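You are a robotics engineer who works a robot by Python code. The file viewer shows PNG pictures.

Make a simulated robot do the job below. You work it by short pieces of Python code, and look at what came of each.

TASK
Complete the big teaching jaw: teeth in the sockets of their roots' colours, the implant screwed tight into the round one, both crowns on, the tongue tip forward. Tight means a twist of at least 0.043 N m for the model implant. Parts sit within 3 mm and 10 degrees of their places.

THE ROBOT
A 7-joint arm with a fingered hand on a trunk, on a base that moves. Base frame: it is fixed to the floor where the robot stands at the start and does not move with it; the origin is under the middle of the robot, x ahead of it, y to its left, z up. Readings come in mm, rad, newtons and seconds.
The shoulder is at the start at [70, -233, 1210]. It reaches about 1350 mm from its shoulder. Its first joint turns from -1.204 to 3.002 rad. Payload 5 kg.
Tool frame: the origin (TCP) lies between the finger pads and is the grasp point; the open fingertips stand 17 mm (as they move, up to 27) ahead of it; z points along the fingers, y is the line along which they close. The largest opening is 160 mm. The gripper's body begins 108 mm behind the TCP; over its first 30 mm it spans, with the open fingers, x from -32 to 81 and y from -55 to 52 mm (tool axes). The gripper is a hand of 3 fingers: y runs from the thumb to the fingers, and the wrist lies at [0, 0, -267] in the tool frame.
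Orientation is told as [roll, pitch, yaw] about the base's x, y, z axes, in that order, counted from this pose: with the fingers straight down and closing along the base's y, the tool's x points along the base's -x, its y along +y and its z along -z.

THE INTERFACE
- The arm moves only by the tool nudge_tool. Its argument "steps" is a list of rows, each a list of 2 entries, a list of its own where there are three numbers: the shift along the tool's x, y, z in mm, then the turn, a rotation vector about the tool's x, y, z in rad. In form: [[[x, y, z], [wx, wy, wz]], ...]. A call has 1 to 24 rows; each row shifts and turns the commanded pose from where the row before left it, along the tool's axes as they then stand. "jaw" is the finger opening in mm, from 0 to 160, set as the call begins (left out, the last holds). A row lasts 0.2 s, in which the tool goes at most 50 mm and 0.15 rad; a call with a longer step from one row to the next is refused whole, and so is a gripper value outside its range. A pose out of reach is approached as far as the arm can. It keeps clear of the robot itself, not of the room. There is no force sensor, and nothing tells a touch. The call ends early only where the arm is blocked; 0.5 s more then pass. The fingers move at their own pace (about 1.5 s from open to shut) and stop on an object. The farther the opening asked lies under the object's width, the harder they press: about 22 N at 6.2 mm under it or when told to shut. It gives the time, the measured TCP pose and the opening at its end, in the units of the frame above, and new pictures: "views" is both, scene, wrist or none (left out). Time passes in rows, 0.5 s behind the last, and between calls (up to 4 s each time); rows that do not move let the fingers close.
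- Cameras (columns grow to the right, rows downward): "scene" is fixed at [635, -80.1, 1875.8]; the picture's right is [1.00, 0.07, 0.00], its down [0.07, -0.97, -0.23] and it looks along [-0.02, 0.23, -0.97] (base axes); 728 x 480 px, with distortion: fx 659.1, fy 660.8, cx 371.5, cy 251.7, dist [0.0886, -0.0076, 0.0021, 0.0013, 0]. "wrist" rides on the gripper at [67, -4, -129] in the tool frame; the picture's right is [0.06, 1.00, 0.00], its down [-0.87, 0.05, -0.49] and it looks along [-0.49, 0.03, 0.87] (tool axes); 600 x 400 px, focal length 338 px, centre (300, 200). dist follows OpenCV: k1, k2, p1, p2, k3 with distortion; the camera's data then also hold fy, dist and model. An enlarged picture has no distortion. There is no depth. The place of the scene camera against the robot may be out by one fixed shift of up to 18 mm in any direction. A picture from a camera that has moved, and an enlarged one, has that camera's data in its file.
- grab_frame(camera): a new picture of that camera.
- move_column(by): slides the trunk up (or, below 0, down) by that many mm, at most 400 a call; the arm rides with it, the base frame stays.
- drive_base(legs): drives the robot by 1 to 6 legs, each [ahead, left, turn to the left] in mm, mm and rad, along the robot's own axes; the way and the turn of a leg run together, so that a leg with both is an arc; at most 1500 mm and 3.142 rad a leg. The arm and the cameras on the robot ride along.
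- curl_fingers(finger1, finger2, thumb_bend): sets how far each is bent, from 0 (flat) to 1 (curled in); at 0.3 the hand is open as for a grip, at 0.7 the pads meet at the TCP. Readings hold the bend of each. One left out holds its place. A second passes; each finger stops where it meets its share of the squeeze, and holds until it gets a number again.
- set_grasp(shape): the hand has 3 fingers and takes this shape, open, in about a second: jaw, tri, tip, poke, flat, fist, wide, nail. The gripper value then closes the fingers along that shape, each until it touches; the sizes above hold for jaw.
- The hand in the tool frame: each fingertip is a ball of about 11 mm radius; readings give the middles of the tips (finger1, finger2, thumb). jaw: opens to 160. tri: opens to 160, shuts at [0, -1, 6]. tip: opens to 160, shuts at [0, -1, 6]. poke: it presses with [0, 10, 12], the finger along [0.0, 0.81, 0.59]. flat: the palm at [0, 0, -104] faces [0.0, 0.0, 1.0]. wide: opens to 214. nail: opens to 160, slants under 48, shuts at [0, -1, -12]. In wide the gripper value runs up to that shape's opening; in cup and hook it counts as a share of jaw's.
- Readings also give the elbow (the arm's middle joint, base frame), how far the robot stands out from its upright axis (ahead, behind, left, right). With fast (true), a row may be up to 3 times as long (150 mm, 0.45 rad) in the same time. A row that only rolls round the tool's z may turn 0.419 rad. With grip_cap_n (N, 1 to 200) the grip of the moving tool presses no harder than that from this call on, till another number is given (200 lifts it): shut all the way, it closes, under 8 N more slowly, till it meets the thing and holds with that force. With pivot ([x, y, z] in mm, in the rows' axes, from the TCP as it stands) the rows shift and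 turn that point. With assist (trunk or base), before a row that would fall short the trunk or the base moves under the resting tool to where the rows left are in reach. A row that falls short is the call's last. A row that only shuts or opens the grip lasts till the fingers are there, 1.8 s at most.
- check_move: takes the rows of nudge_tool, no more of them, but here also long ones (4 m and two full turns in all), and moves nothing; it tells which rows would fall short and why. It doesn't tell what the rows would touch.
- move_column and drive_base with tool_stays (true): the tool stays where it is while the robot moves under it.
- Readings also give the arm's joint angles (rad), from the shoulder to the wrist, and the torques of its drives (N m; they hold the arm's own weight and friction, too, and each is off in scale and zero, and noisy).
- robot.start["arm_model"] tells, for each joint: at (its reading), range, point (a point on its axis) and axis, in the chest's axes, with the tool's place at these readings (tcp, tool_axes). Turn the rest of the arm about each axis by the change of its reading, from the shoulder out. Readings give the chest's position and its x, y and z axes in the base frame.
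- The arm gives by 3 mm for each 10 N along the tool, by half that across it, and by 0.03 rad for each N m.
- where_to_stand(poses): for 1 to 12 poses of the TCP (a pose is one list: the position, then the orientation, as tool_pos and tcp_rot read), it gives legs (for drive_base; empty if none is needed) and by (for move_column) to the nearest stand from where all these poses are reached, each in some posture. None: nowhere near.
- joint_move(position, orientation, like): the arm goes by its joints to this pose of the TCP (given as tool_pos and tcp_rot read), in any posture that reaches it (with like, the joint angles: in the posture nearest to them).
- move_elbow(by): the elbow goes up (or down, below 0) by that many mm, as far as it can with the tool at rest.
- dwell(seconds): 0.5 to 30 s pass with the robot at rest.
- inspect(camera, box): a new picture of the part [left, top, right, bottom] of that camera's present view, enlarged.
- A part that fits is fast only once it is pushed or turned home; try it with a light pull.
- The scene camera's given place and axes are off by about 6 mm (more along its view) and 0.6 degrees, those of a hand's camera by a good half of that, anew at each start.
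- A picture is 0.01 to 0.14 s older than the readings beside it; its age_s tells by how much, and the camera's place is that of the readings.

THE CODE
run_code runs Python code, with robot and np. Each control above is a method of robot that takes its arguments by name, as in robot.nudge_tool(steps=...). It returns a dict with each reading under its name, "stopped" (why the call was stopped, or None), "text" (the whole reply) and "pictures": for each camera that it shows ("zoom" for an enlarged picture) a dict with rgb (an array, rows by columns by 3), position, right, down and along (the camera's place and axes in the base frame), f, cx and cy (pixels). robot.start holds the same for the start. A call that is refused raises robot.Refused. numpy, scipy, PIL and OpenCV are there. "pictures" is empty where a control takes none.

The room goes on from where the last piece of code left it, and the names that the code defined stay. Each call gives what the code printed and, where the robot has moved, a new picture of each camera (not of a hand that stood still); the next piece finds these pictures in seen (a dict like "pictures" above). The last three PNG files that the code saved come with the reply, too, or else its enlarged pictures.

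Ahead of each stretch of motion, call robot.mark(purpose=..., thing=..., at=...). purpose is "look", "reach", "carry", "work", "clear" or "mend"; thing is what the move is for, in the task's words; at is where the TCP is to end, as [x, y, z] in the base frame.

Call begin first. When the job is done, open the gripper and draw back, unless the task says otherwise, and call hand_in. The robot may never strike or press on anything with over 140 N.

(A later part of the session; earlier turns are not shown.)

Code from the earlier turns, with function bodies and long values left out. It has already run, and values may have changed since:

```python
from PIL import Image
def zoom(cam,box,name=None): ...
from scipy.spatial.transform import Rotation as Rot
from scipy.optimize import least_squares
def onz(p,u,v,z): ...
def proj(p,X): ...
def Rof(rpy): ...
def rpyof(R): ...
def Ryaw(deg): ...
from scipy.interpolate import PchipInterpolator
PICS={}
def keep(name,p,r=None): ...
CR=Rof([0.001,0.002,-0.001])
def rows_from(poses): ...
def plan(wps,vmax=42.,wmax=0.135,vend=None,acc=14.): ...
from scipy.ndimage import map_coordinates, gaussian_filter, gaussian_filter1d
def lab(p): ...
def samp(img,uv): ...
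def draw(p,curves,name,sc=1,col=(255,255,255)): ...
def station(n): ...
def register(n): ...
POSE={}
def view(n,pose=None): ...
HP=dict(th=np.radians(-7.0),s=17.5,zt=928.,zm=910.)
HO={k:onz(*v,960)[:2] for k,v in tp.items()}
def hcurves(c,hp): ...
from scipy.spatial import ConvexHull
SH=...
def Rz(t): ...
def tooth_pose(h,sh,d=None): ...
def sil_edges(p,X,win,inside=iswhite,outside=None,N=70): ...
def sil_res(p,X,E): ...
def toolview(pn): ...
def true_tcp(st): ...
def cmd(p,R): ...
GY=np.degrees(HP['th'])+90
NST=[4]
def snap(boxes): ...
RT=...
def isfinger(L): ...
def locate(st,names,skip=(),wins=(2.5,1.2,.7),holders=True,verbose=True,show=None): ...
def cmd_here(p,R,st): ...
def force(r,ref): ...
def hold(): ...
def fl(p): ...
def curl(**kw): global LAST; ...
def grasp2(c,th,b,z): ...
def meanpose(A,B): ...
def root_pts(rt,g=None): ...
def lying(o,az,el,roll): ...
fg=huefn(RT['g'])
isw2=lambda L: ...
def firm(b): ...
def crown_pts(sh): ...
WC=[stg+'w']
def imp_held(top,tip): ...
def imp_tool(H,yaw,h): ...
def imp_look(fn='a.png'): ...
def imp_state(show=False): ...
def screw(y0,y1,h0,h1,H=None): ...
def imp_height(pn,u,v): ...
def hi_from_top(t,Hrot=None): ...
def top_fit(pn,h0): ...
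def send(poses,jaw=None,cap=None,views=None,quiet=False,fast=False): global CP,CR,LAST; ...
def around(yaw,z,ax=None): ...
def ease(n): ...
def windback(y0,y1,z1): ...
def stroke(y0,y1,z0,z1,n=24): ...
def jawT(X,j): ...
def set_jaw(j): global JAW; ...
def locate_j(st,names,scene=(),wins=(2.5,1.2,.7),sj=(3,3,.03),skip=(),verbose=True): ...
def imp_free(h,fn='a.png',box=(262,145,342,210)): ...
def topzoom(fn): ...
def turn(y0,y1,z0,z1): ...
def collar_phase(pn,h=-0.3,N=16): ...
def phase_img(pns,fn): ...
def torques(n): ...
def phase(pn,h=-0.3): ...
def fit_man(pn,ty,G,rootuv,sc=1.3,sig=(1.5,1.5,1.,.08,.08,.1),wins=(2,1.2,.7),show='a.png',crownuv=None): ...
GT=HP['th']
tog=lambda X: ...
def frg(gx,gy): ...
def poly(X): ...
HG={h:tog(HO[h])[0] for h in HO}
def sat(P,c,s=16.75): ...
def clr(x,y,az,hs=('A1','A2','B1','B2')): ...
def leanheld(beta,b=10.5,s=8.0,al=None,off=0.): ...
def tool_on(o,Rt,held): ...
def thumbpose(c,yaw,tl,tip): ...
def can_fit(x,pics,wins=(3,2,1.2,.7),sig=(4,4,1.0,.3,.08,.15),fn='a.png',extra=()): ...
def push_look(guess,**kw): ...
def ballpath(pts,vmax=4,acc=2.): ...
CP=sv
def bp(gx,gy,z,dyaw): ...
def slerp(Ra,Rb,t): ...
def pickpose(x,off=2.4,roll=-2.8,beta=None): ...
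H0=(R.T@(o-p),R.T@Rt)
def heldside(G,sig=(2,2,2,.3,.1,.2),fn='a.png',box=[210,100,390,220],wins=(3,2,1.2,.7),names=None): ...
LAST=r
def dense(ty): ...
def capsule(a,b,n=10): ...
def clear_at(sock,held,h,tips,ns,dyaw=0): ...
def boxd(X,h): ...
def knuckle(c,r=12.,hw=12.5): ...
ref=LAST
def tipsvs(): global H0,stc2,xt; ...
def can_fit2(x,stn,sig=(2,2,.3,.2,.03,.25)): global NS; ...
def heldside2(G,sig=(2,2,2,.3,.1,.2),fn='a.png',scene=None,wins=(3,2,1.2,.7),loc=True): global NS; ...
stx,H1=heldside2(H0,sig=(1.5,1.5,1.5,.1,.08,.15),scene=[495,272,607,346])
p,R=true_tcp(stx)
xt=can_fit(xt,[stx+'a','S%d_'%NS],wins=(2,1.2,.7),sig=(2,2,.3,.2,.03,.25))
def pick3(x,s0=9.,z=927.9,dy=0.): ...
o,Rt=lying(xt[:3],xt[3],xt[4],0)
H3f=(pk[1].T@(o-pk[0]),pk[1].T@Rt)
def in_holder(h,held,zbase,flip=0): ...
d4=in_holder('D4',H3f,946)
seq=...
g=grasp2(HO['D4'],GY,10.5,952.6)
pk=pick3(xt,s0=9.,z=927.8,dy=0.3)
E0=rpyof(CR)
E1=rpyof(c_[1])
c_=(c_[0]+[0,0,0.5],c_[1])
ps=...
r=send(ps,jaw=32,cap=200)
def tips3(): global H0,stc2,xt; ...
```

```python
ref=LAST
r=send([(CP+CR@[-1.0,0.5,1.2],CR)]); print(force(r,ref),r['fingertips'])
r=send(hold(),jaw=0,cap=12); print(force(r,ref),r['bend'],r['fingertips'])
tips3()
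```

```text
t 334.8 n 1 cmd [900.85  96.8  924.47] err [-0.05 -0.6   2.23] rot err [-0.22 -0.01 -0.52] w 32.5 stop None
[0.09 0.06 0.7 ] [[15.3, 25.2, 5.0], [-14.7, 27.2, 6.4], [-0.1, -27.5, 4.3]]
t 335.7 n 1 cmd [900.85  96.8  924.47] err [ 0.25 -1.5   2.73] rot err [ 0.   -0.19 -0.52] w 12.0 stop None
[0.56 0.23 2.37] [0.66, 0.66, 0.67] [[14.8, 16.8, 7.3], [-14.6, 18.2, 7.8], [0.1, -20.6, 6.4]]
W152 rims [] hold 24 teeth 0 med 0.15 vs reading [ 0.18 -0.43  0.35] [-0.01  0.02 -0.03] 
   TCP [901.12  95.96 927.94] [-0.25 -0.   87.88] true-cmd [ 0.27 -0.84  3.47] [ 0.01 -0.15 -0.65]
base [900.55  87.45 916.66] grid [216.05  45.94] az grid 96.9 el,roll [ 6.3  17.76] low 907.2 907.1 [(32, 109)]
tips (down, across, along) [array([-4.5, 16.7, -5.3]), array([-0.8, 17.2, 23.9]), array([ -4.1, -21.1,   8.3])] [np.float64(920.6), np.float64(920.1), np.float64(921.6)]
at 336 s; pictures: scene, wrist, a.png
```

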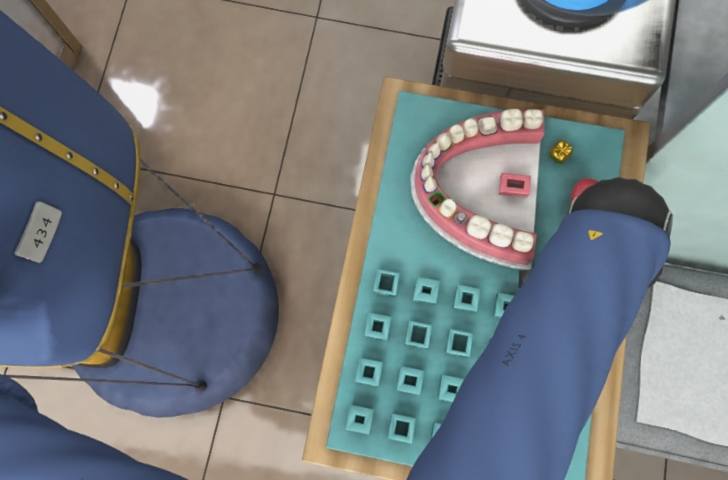

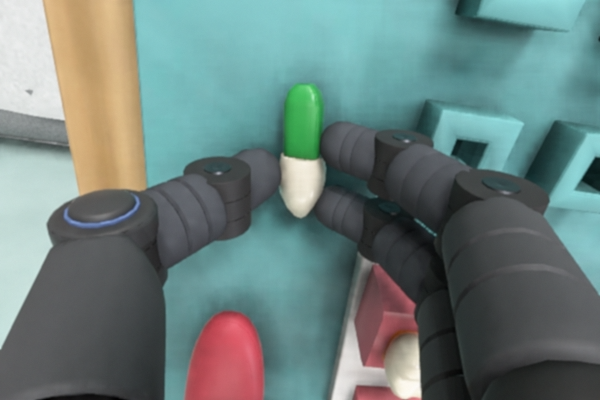

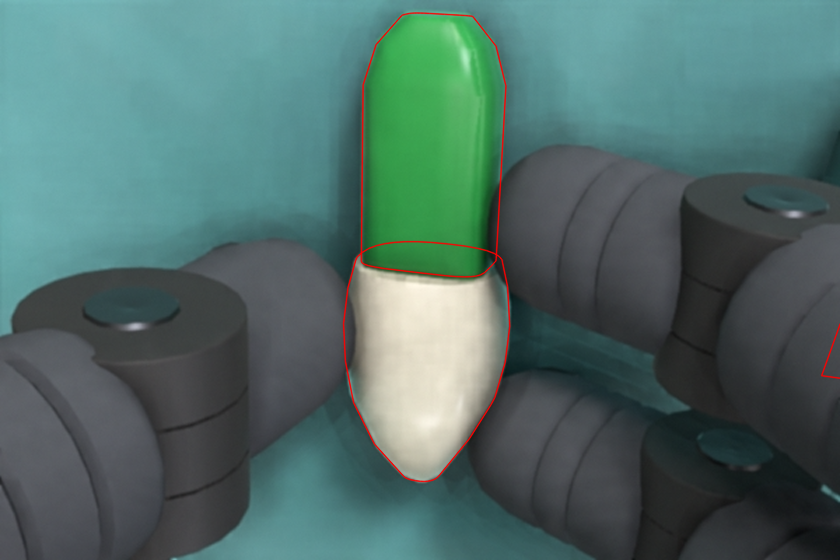

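```python
r=send(plan([(CP+[0,0,14],CR)],vmax=4,acc=1.5)); print(r['bend'],r['fingertips'])
def held3(G,**kw):
    st,nm=snap([[200,70,400,230]]); return heldside(G,names=nm,**kw)
H0=(H0[0],H0[1]@Rz(-xt[5]*0.6))
H1=held3(H0,sig=(1.5,1.5,1,.1,.05,.08))
```

```text
t 337.4 n 7 cmd [900.85  96.8  938.47] err [ 0.95 -2.8   0.13] rot err [ 0.   -0.07 -0.52] w 14.1 stop None
[0.67, 0.67, 0.66] [[14.6, 16.3, 6.1], [-14.7, 16.1, 5.7], [0.2, -18.6, 4.6]]
base [ 8.37  0.5  11.53] tip [37.44 -1.21 16.24] moved [-0.1   0.41 -0.14] [-2.12 -2.53  7.38] [(43, 103)]
  tips in tooth frame [array([ 1.7, 14.3, 24.6]), array([-10.4, -17.5,   8.1])]
at 337 s; pictures: scene, wrist, a.png
```

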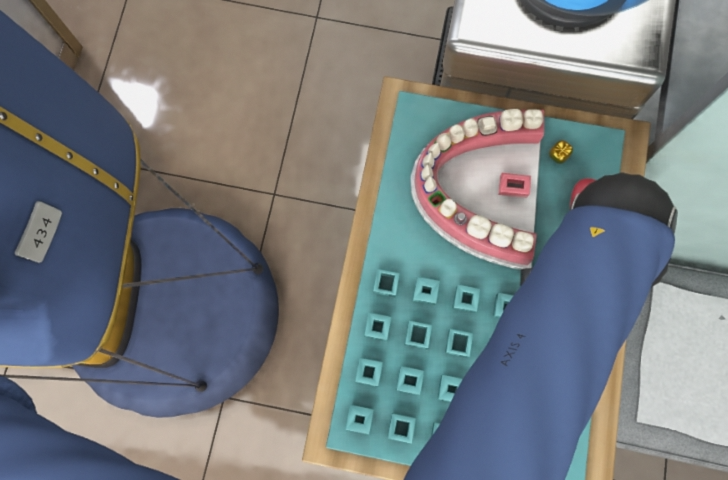

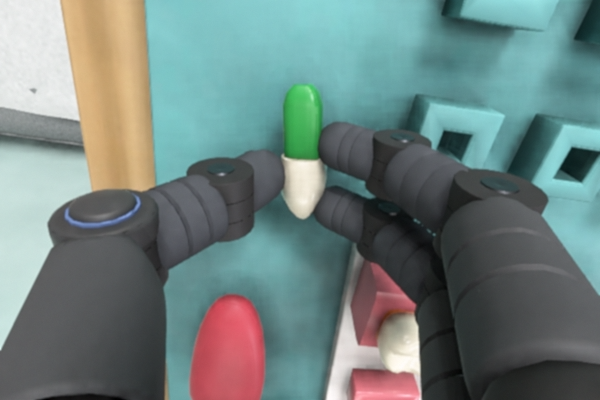

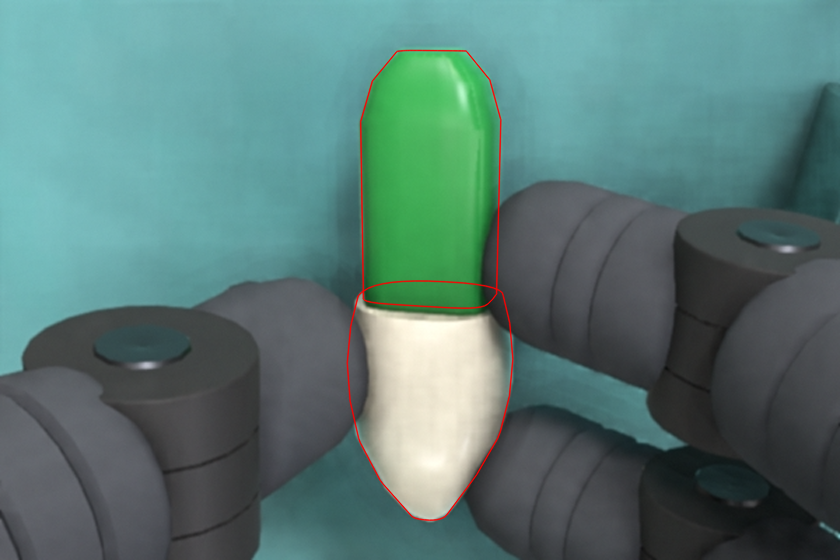

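```python
def junction(p,o,R,win=3.):
    ring=root_pts(RT['g'])[:32]; ring=np.r_[ring,ring[:1]]; t=np.linspace(0,32,160); ring=np.c_[[np.interp(t,np.arange(33),ring[:,i]) for i in range(3)]].T
    cam=R.T@(p['position']-o); nr=np.c_[np.sign(ring[:,0])*np.abs(ring[:,0]/6.07)**3.5/6.07,np.sign(ring[:,1])*np.abs(ring[:,1]/8.06)**3.5/8.06]; nr/=np.linalg.norm(nr,axis=1)[:,None]
    vis=(nr@cam[:2])/np.linalg.norm(cam[:2])>0.35; ring=ring[vis]; L=lab(p); ds=np.arange(-win,win,.04); E=[]
    for q in ring:
        uv=proj(p,(q+ds[:,None]*[0,0,1])@R.T+o); S=samp(L,uv); G=gaussian_filter1d(np.nan_to_num(S[:,1]),5,order=1); j=G.argmax()
        if 14<j<len(ds)-15 and fg(S[j-14]) and S[j+14,1]>S[j-14,1]+12 and S[j+14,0]>S[j-14,0]: E.append(uv[j])
    return np.array(E).reshape(-1,2)
def jres(p,o,R,E,dz):
    ring=root_pts(RT['g'])[:32]+[0,0,dz]; return sil_res(p,np.r_[ring,ring-[0,0,12]]@R.T+o,E)
def fit_can(V,G,sig,wins=(2,1.2,.7),fn='a.png',sdz=.3,dz0=0.):
    o0,R0_=G; piv=o0+8*R0_[:,2]; x=np.zeros(7); Cp,Qp=crown_pts(SH['g']),root_pts(RT['g'])
    def mk(x): Rn=R0_@Rot.from_rotvec(x[3:6]).as_matrix(); return piv+x[:3]-8*Rn[:,2],Rn
    for win in wins:
        o,R=mk(x); ob=[]
        for p in V:
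            Ec,mp=sil_edges(p,Cp@R.T+o,win,inside=isw2,outside=lambda S:~isw2(S)&(np.hypot(S[...,1],S[...,2])>11),N=140); Er,mr=sil_edges(p,Qp@R.T+o,win,inside=fg,outside=lambda S:~fg(S)&~isw2(S)&~isfinger(S),N=160)
            Ej=junction(p,o,R) if (R.T@(p['position']-o))[2]<0 else np.zeros((0,2)); ob.append((p,Ec,Er,mp,Ej))
        def res(y):
            o,R=mk(y); r=[np.zeros(0)]
            for p,Ec,Er,mp,Ej in ob:
                if len(Ec): r.append(sil_res(p,Cp@R.T+o,Ec)*mp/.3)
                if len(Er): r.append(sil_res(p,Qp@R.T+o,Er)*mp/.3)
                if len(Ej): r.append(jres(p,o,R,Ej,y[6]+dz0)*mp/.1)
            r=np.concatenate(r); return np.r_[np.sign(r)*np.sqrt(2*np.log1p(r*r)),y/np.r_[sig,sdz]]
        s=least_squares(res,x,x_scale=[1,1,1,.03,.03,.03,1],max_nfev=30); x=s.x
    o,R=mk(x); print('base',o,'tip',o-29.5*R[:,2],'y axis',R[:,1],'moved',x[:3],np.degrees(x[3:6]),'dz',x[6].round(2),[(len(b[1]),len(b[2]),len(b[4])) for b in ob],'cost',round(s.cost,1))
    for p,f_ in zip(V,(fn,'b.png')):
        cv=[]
        for X in(Cp@R.T+o,Qp@R.T+o): v=ConvexHull(proj(p,X)).vertices; cv.append(X[np.r_[v,v[0]]])
        draw(p,cv,f_,1.4 if f_==fn else 1.1,col=(255,0,0))
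    return o,R
nH='W%da'%(NST[0]-1)
for ro in(-20,-10,0,10):
    Hx=fit_can([toolview(nH)],(H1[0],H1[1]@Rz(np.radians(ro))),sig=(1.5,1.5,.7,.1,.03,.3))
print('on the mat, before the grip'); o,Rt=lying(xt[:3],xt[3],0.12,0.1); fit_can([view('W151a')],(o,Rt),sig=(1.5,1.5,.4,.1,.02,.3),fn='b.png')
```

```text
base [ 8.53  0.16 10.67] tip [37.71 -1.26 14.78] y axis [0.02 0.99 0.16] moved [ 0.14 -0.42 -0.7 ] [ 0.42  1.22 -4.09] dz 0.06 [(40, 102, 49)] cost 120.0
base [ 8.39  0.52 10.93] tip [37.64 -1.2  14.39] y axis [ 0.09  0.96 -0.27] moved [-0.02  0.03 -0.26] [ 0.4   2.42 11.24] dz 0.31 [(42, 101, 57)] cost 51.1
base [ 8.39  0.53 10.89] tip [37.65 -1.2  14.27] y axis [ 0.09  0.96 -0.27] moved [-0.02  0.04 -0.27] [0.66 2.52 1.24] dz 0.27 [(42, 101, 58)] cost 50.8
base [ 8.39  0.53 10.89] tip [37.65 -1.2  14.29] y axis [ 0.09  0.96 -0.27] moved [-0.02  0.04 -0.28] [ 0.86  2.43 -8.76] dz 0.28 [(42, 101, 58)] cost 50.7
on the mat, before the grip
base [898.94  87.71 915.64] tip [897.84  58.41 912.42] y axis [-0.96  0.    0.29] moved [-1.36  0.26 -1.11] [ 1.87  0.24 11.14] dz 0.11 [(57, 96, 59)] cost 20.4
at 337 s; pictures: a.png, b.png
```

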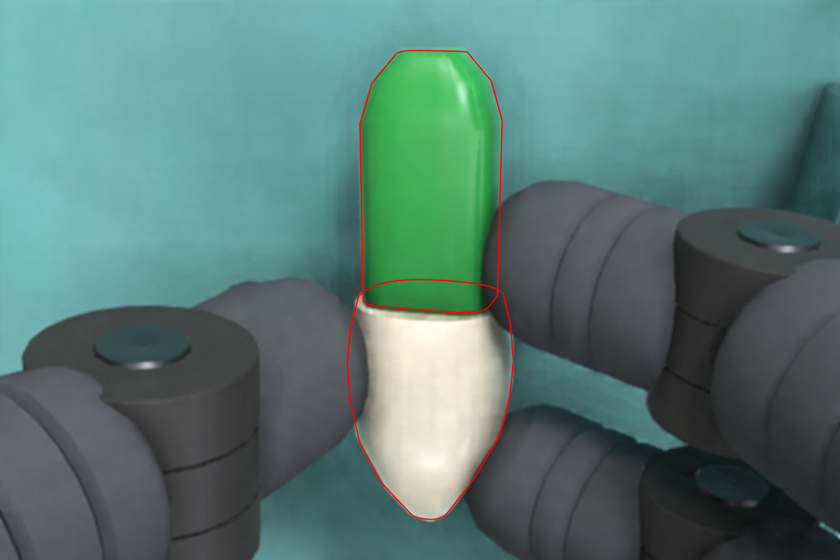

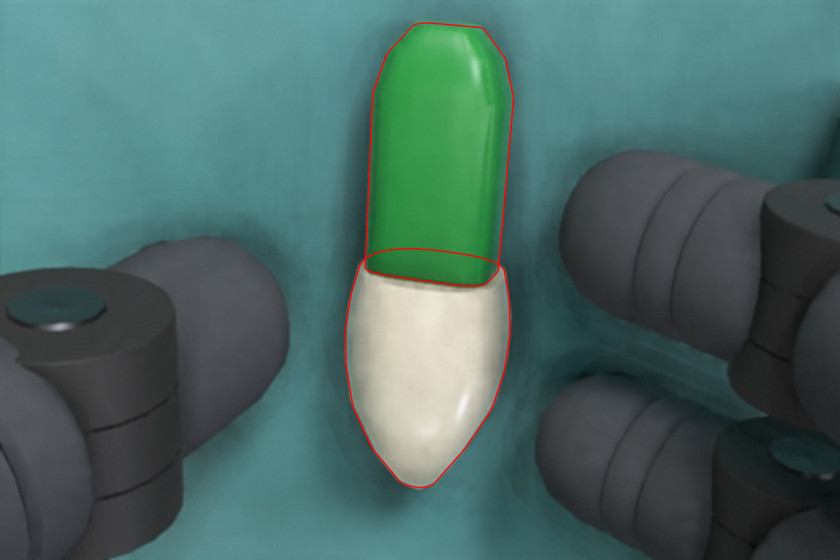

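```python
HC=Hx
d4=in_holder('D4',HC,945.5); hv=in_holder('D4',HC,967); print(d4[0],d4[1].round(2))
hvc=(hv[0]-[0.,-0.5,2.0],Rz(np.radians(0.5))@hv[1])
def plan2(wps,vmax,wmax,acc):
    """smooth path with true rotation interpolation"""
    P=np.array([CP]+[w[0] for w in wps]); V=np.array([np.zeros(3)]+[Rot.from_matrix(w[1]@CR.T).as_rotvec() for w in wps])
    L=np.maximum(np.linalg.norm(np.diff(P,axis=0),axis=1),np.linalg.norm(np.diff(V,axis=0),axis=1)*vmax/wmax); s=np.r_[0,np.cumsum(np.maximum(L,1e-3))]
    f=PchipInterpolator(s,np.c_[P,V]); ss=np.linspace(0,s[-1],600); Q_=f(ss)
    dl=np.maximum(np.linalg.norm(np.diff(Q_[:,:3],axis=0),axis=1),np.linalg.norm(np.diff(Q_[:,3:],axis=0),axis=1)*vmax/wmax)+1e-9
    a=np.r_[0,np.cumsum(dl)]; am=(a[1:]+a[:-1])/2; v=np.minimum(vmax,np.minimum(np.sqrt(2*acc*am),np.sqrt(2*acc*(a[-1]-am))))
    t=np.r_[0,np.cumsum(dl/v)]; n=max(1,int(np.ceil(t[-1])))
    return [(q[:3],Rot.from_rotvec(q[3:]).as_matrix()@CR) for q in f(np.interp(np.linspace(0,t[-1],n+1)[1:],t,ss))]
wps=[(np.array([893,60,960.]),slerp(CR,hvc[1],.16)),(np.array([880,-15,975.]),slerp(CR,hvc[1],.5)),(np.array([858,-90,984.]),slerp(CR,hvc[1],.85)),(hvc[0]+[14,0,6],slerp(CR,hvc[1],.99)),hvc]
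ps=plan2(wps,16,0.095,4); print(len(ps))
cam=np.array([[x,y,z] for x in(55,83) for y in(-22,14) for z in(-108,-150)])
for p_,R_ in ps[::2]:
    Cc=cam@R_.T+p_; k=Cc[:,2].argmin(); print(p_.round(0),'root',(p_+R_@(HC[0]-29.5*HC[1][:,2])).round(0),'f1',(p_+R_@[15,16,6]).round(0),'cam',Cc[k].round(0),'palm',(p_+R_@[35,57,-104]).round(0))
print(robot.check_move(steps=rows_from(ps[:24]))['text'][:200])
print('at the end: f1',(d4[0]+d4[1]@[15,16,6]).round(1),'knuckle',boxd(knuckle([15,33,-13])@d4[1].T+d4[0],'D4').round(1),boxd(knuckle([15,58,-50],16,16)@d4[1].T+d4[0],'D3').round(1),'cam',(cam@d4[1].T+d4[0]).round(0))
```

```text
[ 804.42 -123.38  955.04] [[-0.1  -0.92  0.39]
 [-0.08  0.4   0.91]
 [-0.99  0.06 -0.11]]
22
[900.  95. 940.] root [901.  57. 925.] f1 [884.  80. 934.] cam [ 884.   11. 1047.] palm [ 842.   60. 1043.]
[897.  81. 949.] root [897.  45. 931.] f1 [881.  68. 942.] cam [ 877.  -11. 1049.] palm [ 837.   39. 1049.]
[892.  55. 961.] root [891.  22. 938.] f1 [875.  44. 951.] cam [ 865.  -51. 1044.] palm [ 827.    0. 1051.]
[888.  27. 968.] root [886.  -0. 939.] f1 [871.  19. 956.] cam [ 854.  -90. 1029.] palm [ 817.  -39. 1044.]
[883.   0. 973.] root [881. -22. 939.] f1 [866.  -5. 958.] cam [ 842. -125. 1011.] palm [ 807.  -76. 1034.]
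[878. -27. 977.] root [876. -42. 940.] f1 [861. -29. 961.] cam [ 830. -155.  991.] palm [ 796. -109. 1021.]
[872. -53. 981.] root [871. -62. 941.] f1 [856. -51. 965.] cam [ 819. -179.  970.] palm [ 786. -138. 1007.]
[863. -80. 984.] root [864. -81. 943.] f1 [848. -74. 968.] cam [ 840. -211.  949.] palm [ 773. -164.  992.]
[ 846. -106.  984.] root [ 848. -101.  944.] f1 [832. -98. 968.] cam [ 820. -229.  928.] palm [ 753. -186.  976.]
[ 822. -122.  981.] root [ 825. -114.  942.] f1 [ 808. -112.  966.] cam [ 794. -239.  913.] palm [ 727. -200.  964.]
[ 807. -123.  976.] root [ 810. -113.  937.] f1 [ 793. -112.  961.] cam [ 778. -238.  905.] palm [ 711. -199.  956.]
every row is in reach
fingertips at the last pose, as now bent (base frame): [[789.0, -113.0, 962.0], [791.0, -111.0, 992.0], [821.0, -127.0, 975.0]]
at the end: f1 [ 790.6 -112.8  940.4] knuckle 10.8 12.6 cam [[ 777. -235.  912.]
 [ 761. -274.  916.]
 [ 744. -221.  914.]
 [ 728. -260.  919.]
 [ 774. -238.  884.]
 [ 758. -276.  889.]
 [ 741. -223.  886.]
 [ 725. -262.  891.]]
at 337 s; pictures: scene, wrist
```

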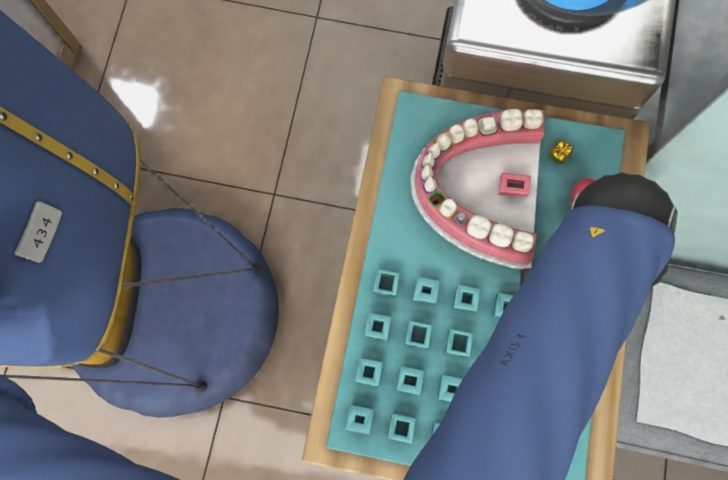

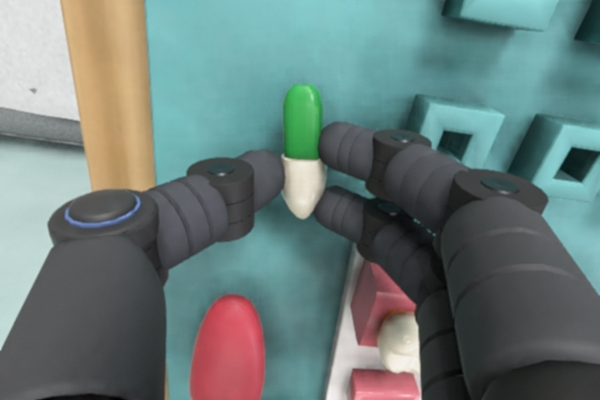

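```python
pts=np.array([[x,y,z] for x in(620,700,780,860) for y in(-220,-300,-380,-460) for z in(0,300,600,900)],float)
res=[]
for n,pp in PICS.items():
    if station(n) not in POSE: continue
    o,R=POSE[station(n)]; d=(pts-o)@R; ok=d[:,2]>50; u=pp['f']*d[:,0]/d[:,2]+pp['cx']; v=pp['f']*d[:,1]/d[:,2]+pp['cy']; Hh,W=pp['rgb'].shape[:2]
    ok&=(u>0)&(u<W)&(v>0)&(v<Hh)
    if ok.sum(): res.append((int(ok.sum()),n,o.round(0),R[:,2].round(2)))
res.sort(key=lambda a:-a[0])
for a in res[:10]: print(a)
im=Image.new('RGB',(1200,800))
from PIL import ImageDraw
for i,a in enumerate(res[:4]):
    v=view(a[1]); I=Image.fromarray(v['rgb']).convert('RGB'); D_=ImageDraw.Draw(I)
    for X in pts:
        if (X-v['position'])@v['along']>50:
            u_,v_=proj(v,X)[0]; D_.ellipse([u_-3,v_-3,u_+3,v_+3],fill={0:'red',300:'orange',600:'yellow',900:'lime'}[int(X[2])])
    im.paste(I.resize((600,400)),((i%2)*600,(i//2)*400))
im.save('a.png')
```

```text
(44, 'W0', array([ 415.,  257., 1345.]), array([ 0.49,  0.04, -0.87]))
(44, 'W145b', array([ 923.,  129., 1091.]), array([-0.18, -0.23, -0.96]))
(44, 'W150b', array([ 926.,  130., 1077.]), array([-0.19, -0.23, -0.96]))
(42, 'W146b', array([ 928.,  129., 1068.]), array([-0.19, -0.23, -0.96]))
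(42, 'W147b', array([ 927.,  130., 1070.]), array([-0.2 , -0.23, -0.95]))
(42, 'W149b', array([ 925.,  130., 1070.]), array([-0.19, -0.23, -0.96]))
(40, 'W85c', array([ 729.,  281., 1124.]), array([-0.02, -0.49, -0.87]))
(40, 'W86c', array([ 729.,  280., 1117.]), array([-0.02, -0.49, -0.87]))
(40, 'W87c', array([ 729.,  280., 1113.]), array([-0.02, -0.49, -0.87]))
(40, 'W88c', array([ 729.,  281., 1107.]), array([-0.02, -0.49, -0.87]))
at 337 s; pictures: a.png
```

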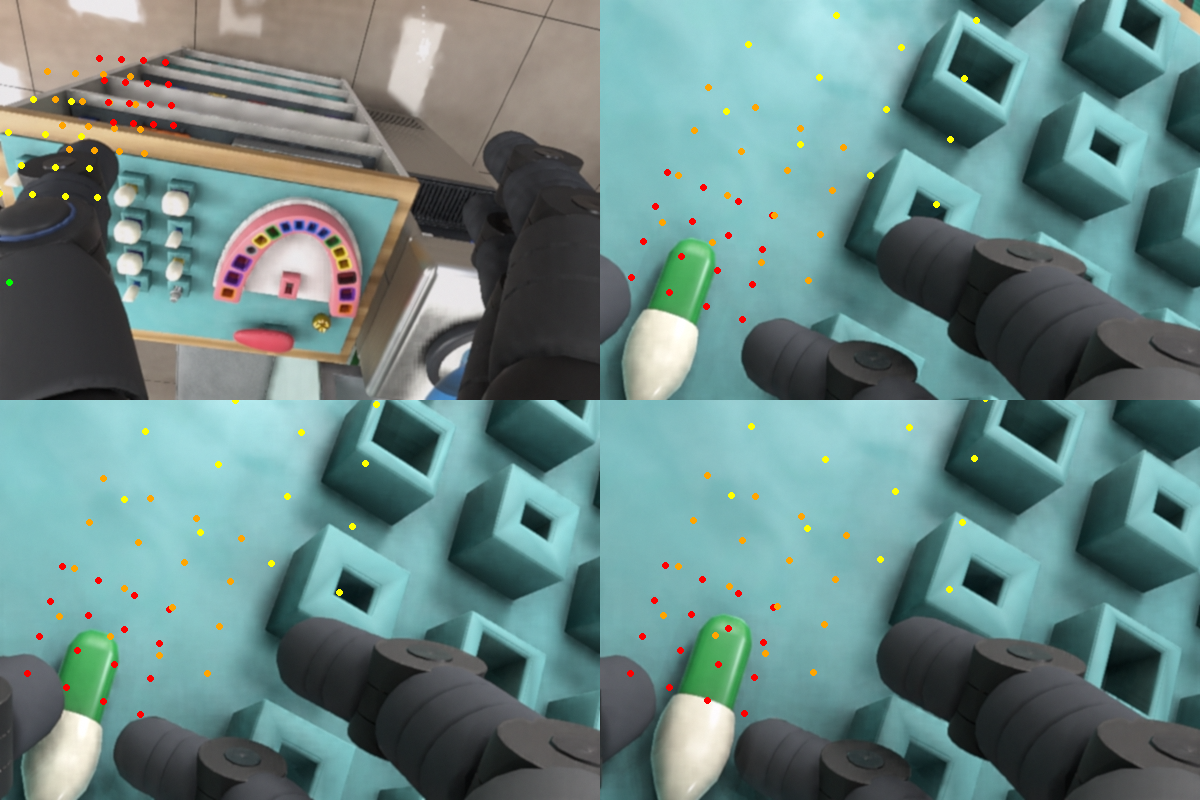

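```python
tg=(np.array([868.,-128,960]),Ryaw(158))
robot.mark(purpose='look',thing='room beside the table, on the way to the green holder',at=fl(tg[0]))
ps=plan2([(np.array([893,50,956.]),slerp(CR,tg[1],.15)),(np.array([878,-50,960.]),slerp(CR,tg[1],.65)),tg],18,0.1,4); print(len(ps))
r=send(ps); print(r['bend'],r['fingertips'])
st,nm=snap([[200,70,400,230]]); Hn=fit_can([toolview(nm[0])],HC,sig=(1.5,1.5,.7,.1,.03,.3))
```

```text
18
t 341.6 n 18 cmd [ 868. -128.  960.] err [-2.  -1.9  0.8] rot err [-0.11  0.04 -0.44] w 14.0 stop None
[0.67, 0.67, 0.66] [[14.6, 16.3, 6.1], [-14.7, 16.1, 5.7], [0.2, -18.6, 4.6]]
base [ 8.27  0.52 11.25] tip [37.48 -1.26 14.94] y axis [ 0.09  0.96 -0.28] moved [-0.11  0.01  0.27] [-0.26 -0.54  0.57] dz 0.49 [(42, 109, 46)] cost 41.6
at 342 s; pictures: scene, wrist, a.png
```

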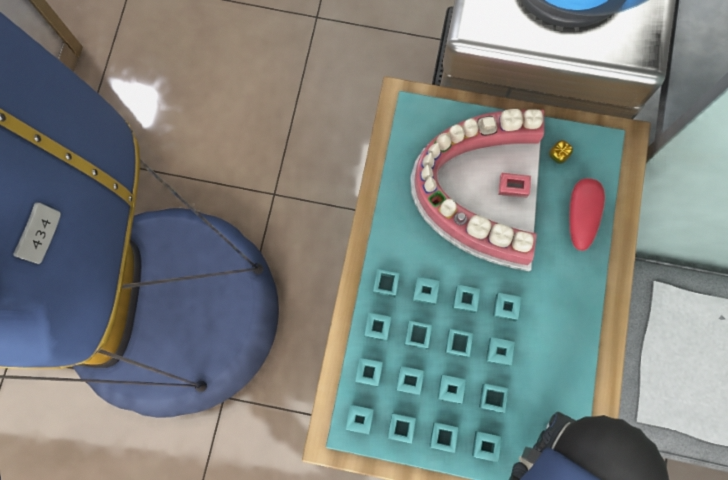

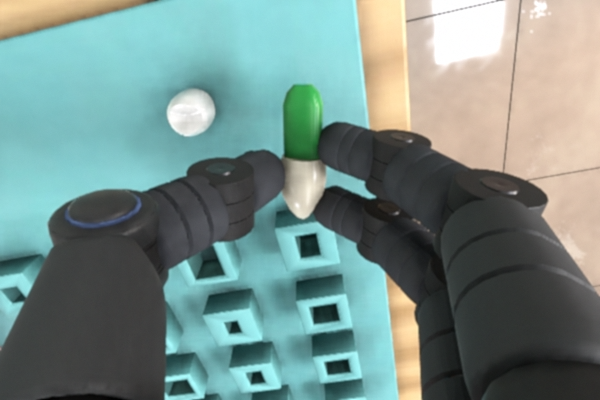

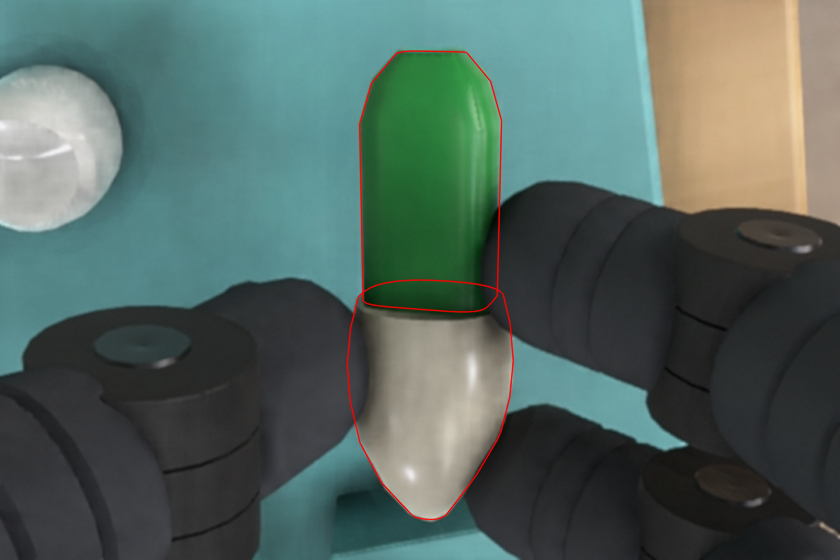

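```python
stw,nm=snap([[150,85,232,140],[0,0,600,400],[140,200,440,400],[0,200,300,400]])
p,R=locate(stw,nm[2:],wins=(3.5,2,1.2,.7)); WC.append(nm[0]); Image.fromarray(PICS[nm[0]]['rgb']).save('b.png')
v=view(nm[1]); I=Image.fromarray(v['rgb']).convert('RGB').resize((1200,800)); D_=ImageDraw.Draw(I)
for X in np.array([[x,y,z] for x in(650,720,790) for y in(-230,-330,-430) for z in(0,300,600,900)],float):
    u_,v_=proj(v,X)[0]*2; D_.ellipse([u_-5,v_-5,u_+5,v_+5],fill={0:'red',300:'orange',600:'yellow',900:'lime'}[int(X[2])]); D_.text((u_+6,v_-5),'%d,%d'%(X[0],X[1]),fill='blue')
I.save('a.png')
```

```text
W155 rims [] hold 178 teeth 0 med 0.62 vs reading [-0.37 -0.4   0.78] [ 0.16 -0.28 -0.1 ] 
   TCP [ 865.44 -129.27  961.98] [ -0.28  -0.01 157.25] true-cmd [-2.56 -1.27  1.98] [ 0.26 -0.09 -0.75]
at 342 s; pictures: b.png, a.png
```

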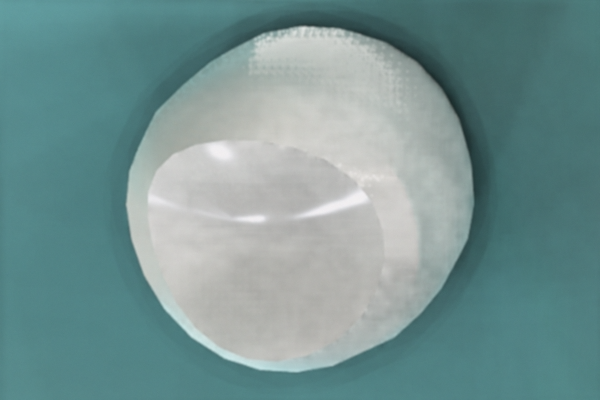

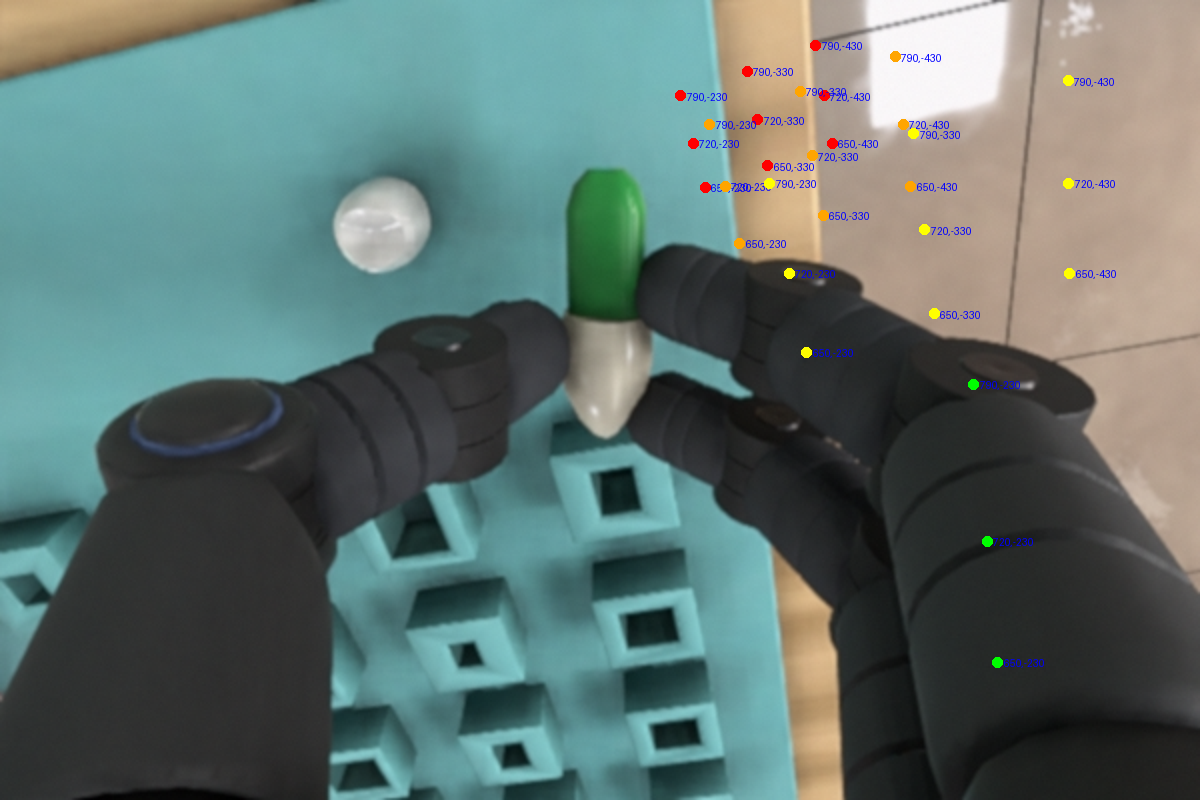

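```python
HC=meanpose(HC,Hn)
hv=in_holder('D4',HC,967); hvc=(hv[0]-[-1.5,-1.0,1.8],Rz(np.radians(0.5))@hv[1])
wps=[(np.array([862,-127,975.]),slerp(CR,hvc[1],.25)),(np.array([845,-124,985.]),slerp(CR,hvc[1],.65)),(hvc[0]+[10,0,7],slerp(CR,hvc[1],.97)),hvc]
ps=plan2(wps,18,0.11,4); print(len(ps))
for p_,R_ in ps[::2]:
    Cc=cam@R_.T+p_; k=Cc[:,2].argmin(); print(p_.round(0),'root',(p_+R_@(HC[0]-29.5*HC[1][:,2])).round(0),'f1',(p_+R_@[15,16,6]).round(0),'cam',Cc[k].round(0),'pip',(p_+R_@[15,58,-50]).round(0),'wrist',(p_+R_@[0,0,-267]).round(0))
t_=robot.check_move(steps=rows_from(ps))['text']; print(t_[:200]); assert t_.startswith('every') and len(ps)<=24
low=min((cam@R_.T+p_)[(cam@R_.T+p_)[:,1]>-205][:,2].min(initial=2000) for p_,R_ in ps); print(low); assert low>945
robot.mark(purpose='mend',thing='fallen green-rooted tooth',at=fl(in_holder('D4',HC,946)[0]))
r=send(ps); print(r['bend'],r['fingertips'],r['joint angles'])
```

```text
24
[ 868. -128.  961.] root [ 903. -141.  946.] f1 [ 876. -148.  954.] cam [ 940. -174. 1068.] pip [ 860. -188. 1010.] wrist [ 869. -131. 1228.]
[ 867. -128.  964.] root [ 901. -142.  947.] f1 [ 873. -148.  956.] cam [ 939. -186. 1065.] pip [ 856. -190. 1009.] wrist [ 876. -150. 1230.]
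[ 865. -127.  970.] root [ 896. -143.  949.] f1 [ 868. -147.  959.] cam [ 934. -206. 1058.] pip [ 849. -194. 1008.] wrist [ 885. -186. 1230.]
[ 862. -127.  975.] root [ 889. -143.  950.] f1 [ 862. -145.  961.] cam [ 925. -226. 1045.] pip [ 839. -196. 1004.] wrist [ 888. -226. 1221.]
[ 859. -126.  979.] root [ 882. -142.  949.] f1 [ 855. -142.  962.] cam [ 911. -243. 1029.] pip [ 828. -195.  999.] wrist [ 885. -264. 1206.]
[ 855. -126.  982.] root [ 874. -139.  949.] f1 [ 848. -138.  964.] cam [ 893. -254. 1011.] pip [ 816. -192.  994.] wrist [ 874. -299. 1184.]
[ 850. -125.  984.] root [ 865. -135.  948.] f1 [ 841. -133.  965.] cam [ 872. -260.  991.] pip [ 804. -187.  990.] wrist [ 857. -328. 1157.]
[ 845. -124.  985.] root [ 856. -131.  947.] f1 [ 833. -128.  966.] cam [ 847. -260.  971.] pip [ 790. -180.  985.] wrist [ 833. -350. 1126.]
[ 838. -123.  985.] root [ 847. -126.  945.] f1 [ 825. -123.  966.] cam [ 821. -255.  951.] pip [ 777. -171.  981.] wrist [ 803. -365. 1092.]
[ 830. -123.  984.] root [ 836. -120.  944.] f1 [ 816. -118.  966.] cam [ 793. -245.  933.] pip [ 762. -161.  978.] wrist [ 768. -372. 1058.]
[ 819. -122.  982.] root [ 822. -115.  943.] f1 [ 805. -114.  966.] cam [ 799. -243.  919.] pip [ 747. -152.  976.] wrist [ 730. -370. 1028.]
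[ 808. -122.  976.] root [ 811. -113.  937.] f1 [ 794. -112.  962.] cam [ 779. -238.  907.] pip [ 734. -147.  971.] wrist [ 707. -367. 1010.]
every row is in reach
fingertips at the last pose, as now bent (base frame): [[790.0, -113.0, 962.0], [792.0, -110.0, 992.0], [822.0, -127.0, 975.0]]
1051.2101464235143
t 346.8 n 24 cmd [ 805.82 -122.49  974.75] err [-3.22 -2.31  1.65] rot err [ 0.12  0.06 -0.5 ] w 12.6 stop None
[0.68, 0.67, 0.67] [[14.6, 16.3, 6.1], [-14.7, 16.1, 5.7], [0.0, -18.7, 5.2]] [1.374, 1.408, -1.754, 2.03, 0.068, 0.527, -0.243]
at 347 s; pictures: scene, wrist
```

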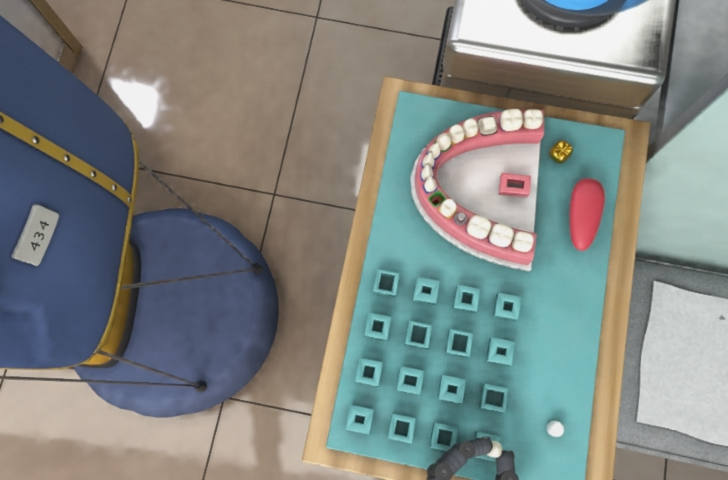

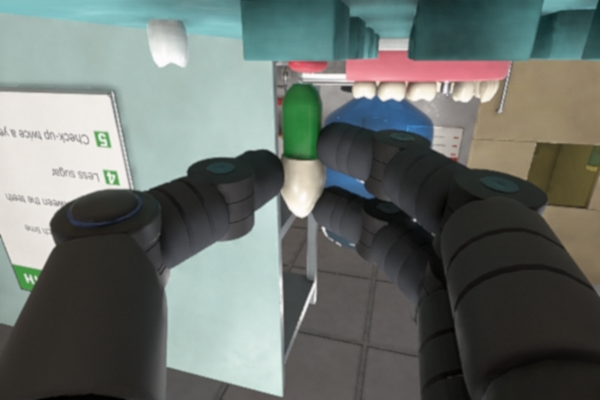

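```python
std,nm=snap([[200,70,400,230],[220,0,400,120],[125,5,215,75],[270,20,540,130],[380,0,600,147],[270,45,360,105]])
keep('Sr',zoom('scene',[440,410,545,480])); register('Sr')
for n,f_ in((nm[2],'b.png'),(nm[3],'c.png')): Image.fromarray(PICS[n]['rgb'][::-1,::-1]).save(f_)
p,R=true_tcp(std); print(p,p-CP)
def dcan(pn,fn,H,sc=1.4):
    p,R=true_tcp(std); o=p+R@H[0]; Rt=R@H[1]; v=view(pn); cv=[]
    for X in(crown_pts(SH['g'])@Rt.T+o,root_pts(RT['g'])@Rt.T+o): k=ConvexHull(proj(v,X)).vertices; cv.append(X[np.r_[k,k[0]]])
    for h in('D4','D3','C4'): cv+=list(hcurves(HO[h],HP))
    draw(v,cv,fn,sc,col=(255,0,0))
dcan(nm[1],'a.png',HC,1.2); dcan('Sr','d.png',HC,1.0)
im=Image.new('RGB',(1450,480)); im.paste(Image.open('a.png'),(0,0)); im.paste(Image.open('d.png'),(722,0)); im.save('a.png')
import os; os.remove('d.png')
```

```text
[ 803.03 -123.57  977.23] [-2.8  -1.08  2.47]
at 347 s; pictures: b.png, c.png, a.png
```

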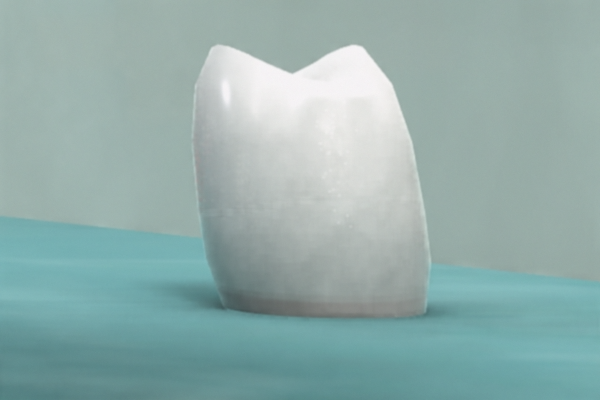

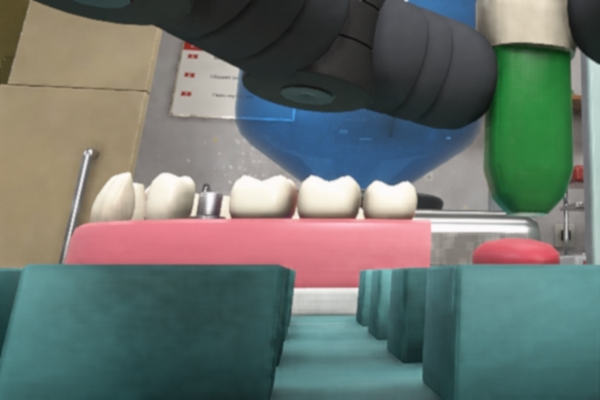

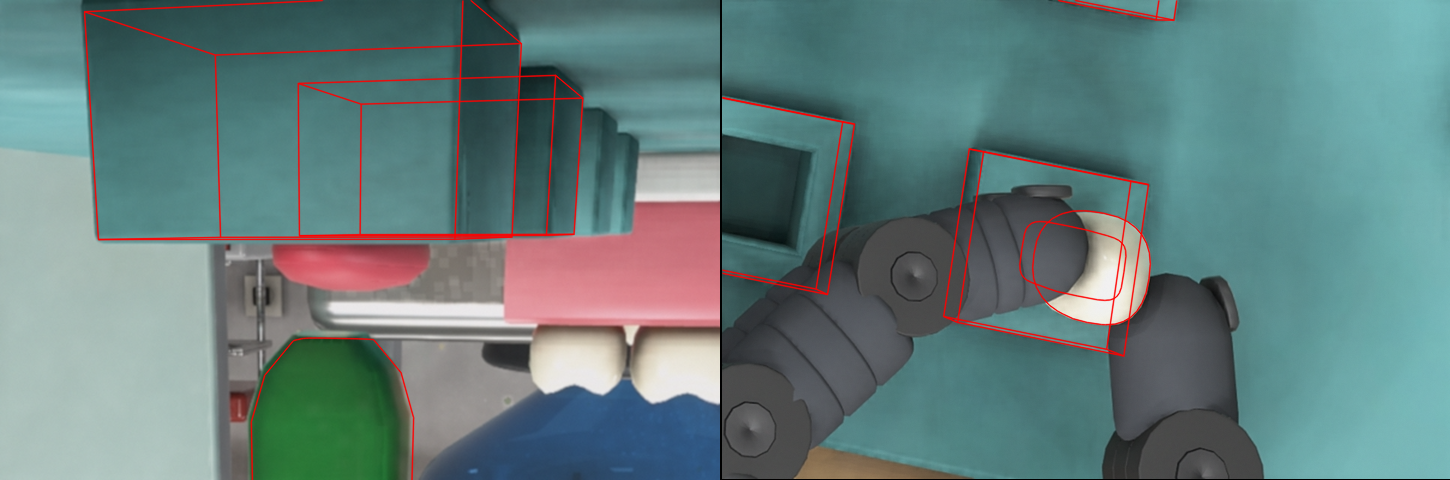

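```python
p,R=true_tcp(std); o=p+R@HC[0]; Rt=R@HC[1]; print('base',tog(o)[0]-HG['D4'],o[2],'tip',tog(o-29.5*Rt[:,2])[0]-HG['D4'],np.degrees(Rot.from_matrix(Rt@Rz(GT+np.pi/2).T).as_rotvec()))
a1=cmd_here(*in_holder('D4',HC,960.5),std); a2=cmd_here(*in_holder('D4',HC,946.0),std)
ref=LAST
r=send(plan2([a1,a2],5,0.05,2)); print(force(r,ref),r['bend'],r['fingertips'])
std,nm=snap([[200,70,400,230],[220,0,400,120]]); keep('Ss',zoom('scene',[440,410,545,480])); register('Ss')
Hn=fit_can([toolview(nm[0])],HC,sig=(1.5,1.5,.7,.1,.03,.3),fn='b.png')
dcan('Ss','a.png',HC,1.0)
```

```text
base [-1.27 -0.21] 967.7061097285087 tip [-1.33 -0.11] [ 0.22  0.08 -0.15]
t 348.6 n 7 cmd [ 807.12 -122.41  953.08] err [-2.22  0.11  1.72] rot err [-0.06  0.1  -0.16] w 12.5 stop None
[-0.42 -0.85  0.75] [0.67, 0.67, 0.67] [[14.6, 16.3, 6.1], [-14.7, 16.1, 5.7], [0.0, -18.7, 5.2]]
base [ 8.8   0.37 11.53] tip [38.03 -1.28 15.15] y axis [ 0.1   0.93 -0.36] moved [ 0.47 -0.18  0.44] [ 0.14 -0.21  5.  ] dz 0.66 [(15, 8, 35)] cost 16.6
at 349 s; pictures: scene, wrist, b.png, a.png
```

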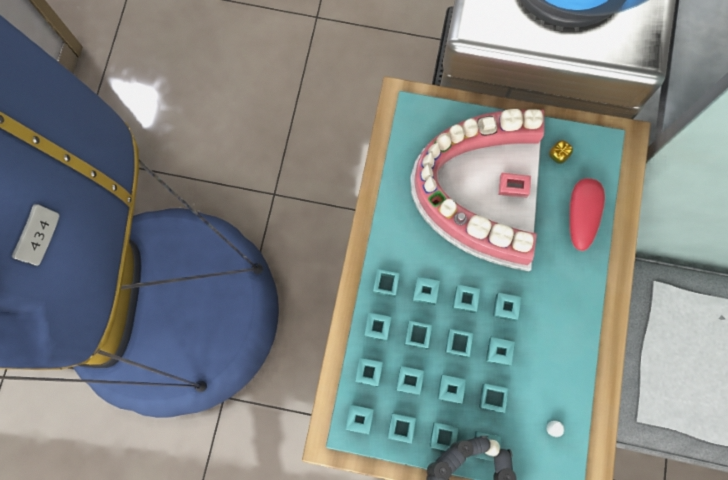

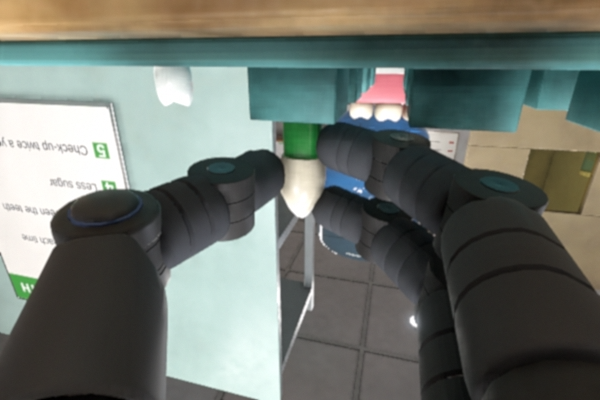

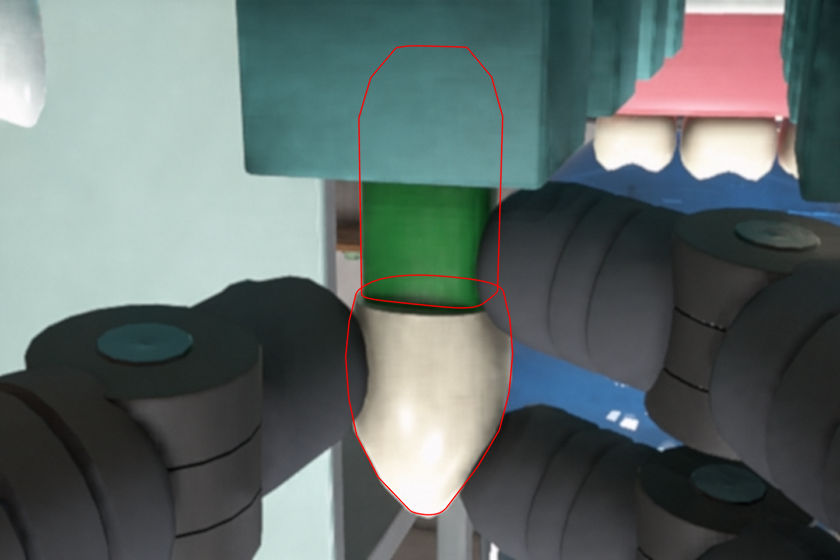

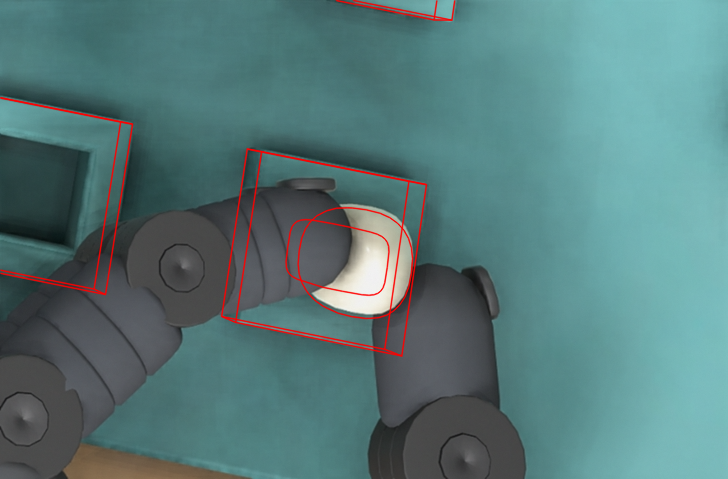

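```python
r=send(hold(),jaw=34); print(r['fingertips'])
std,nm=snap([[200,70,400,230],[130,55,215,115]]); keep('St',zoom('scene',[440,410,545,480])); register('St'); WC.append(nm[1])
p,R=true_tcp(std); o,Rt=tooth_pose('D4',SH['g']); Hs=(R.T@(o-p),R.T@Rt)
dcan('St','a.png',Hs,1.0); dcan(nm[0],'b.png',Hs,1.2)
```

```text
t 349.8 n 1 cmd [ 807.12 -122.41  953.08] err [-2.22 -0.19  1.82] rot err [-0.09  0.07 -0.22] w 32.8 stop None
[[14.6, 27.3, 5.9], [-14.7, 26.7, 5.7], [-0.2, -29.1, 5.5]]
at 350 s; pictures: scene, wrist, a.png, b.png
```

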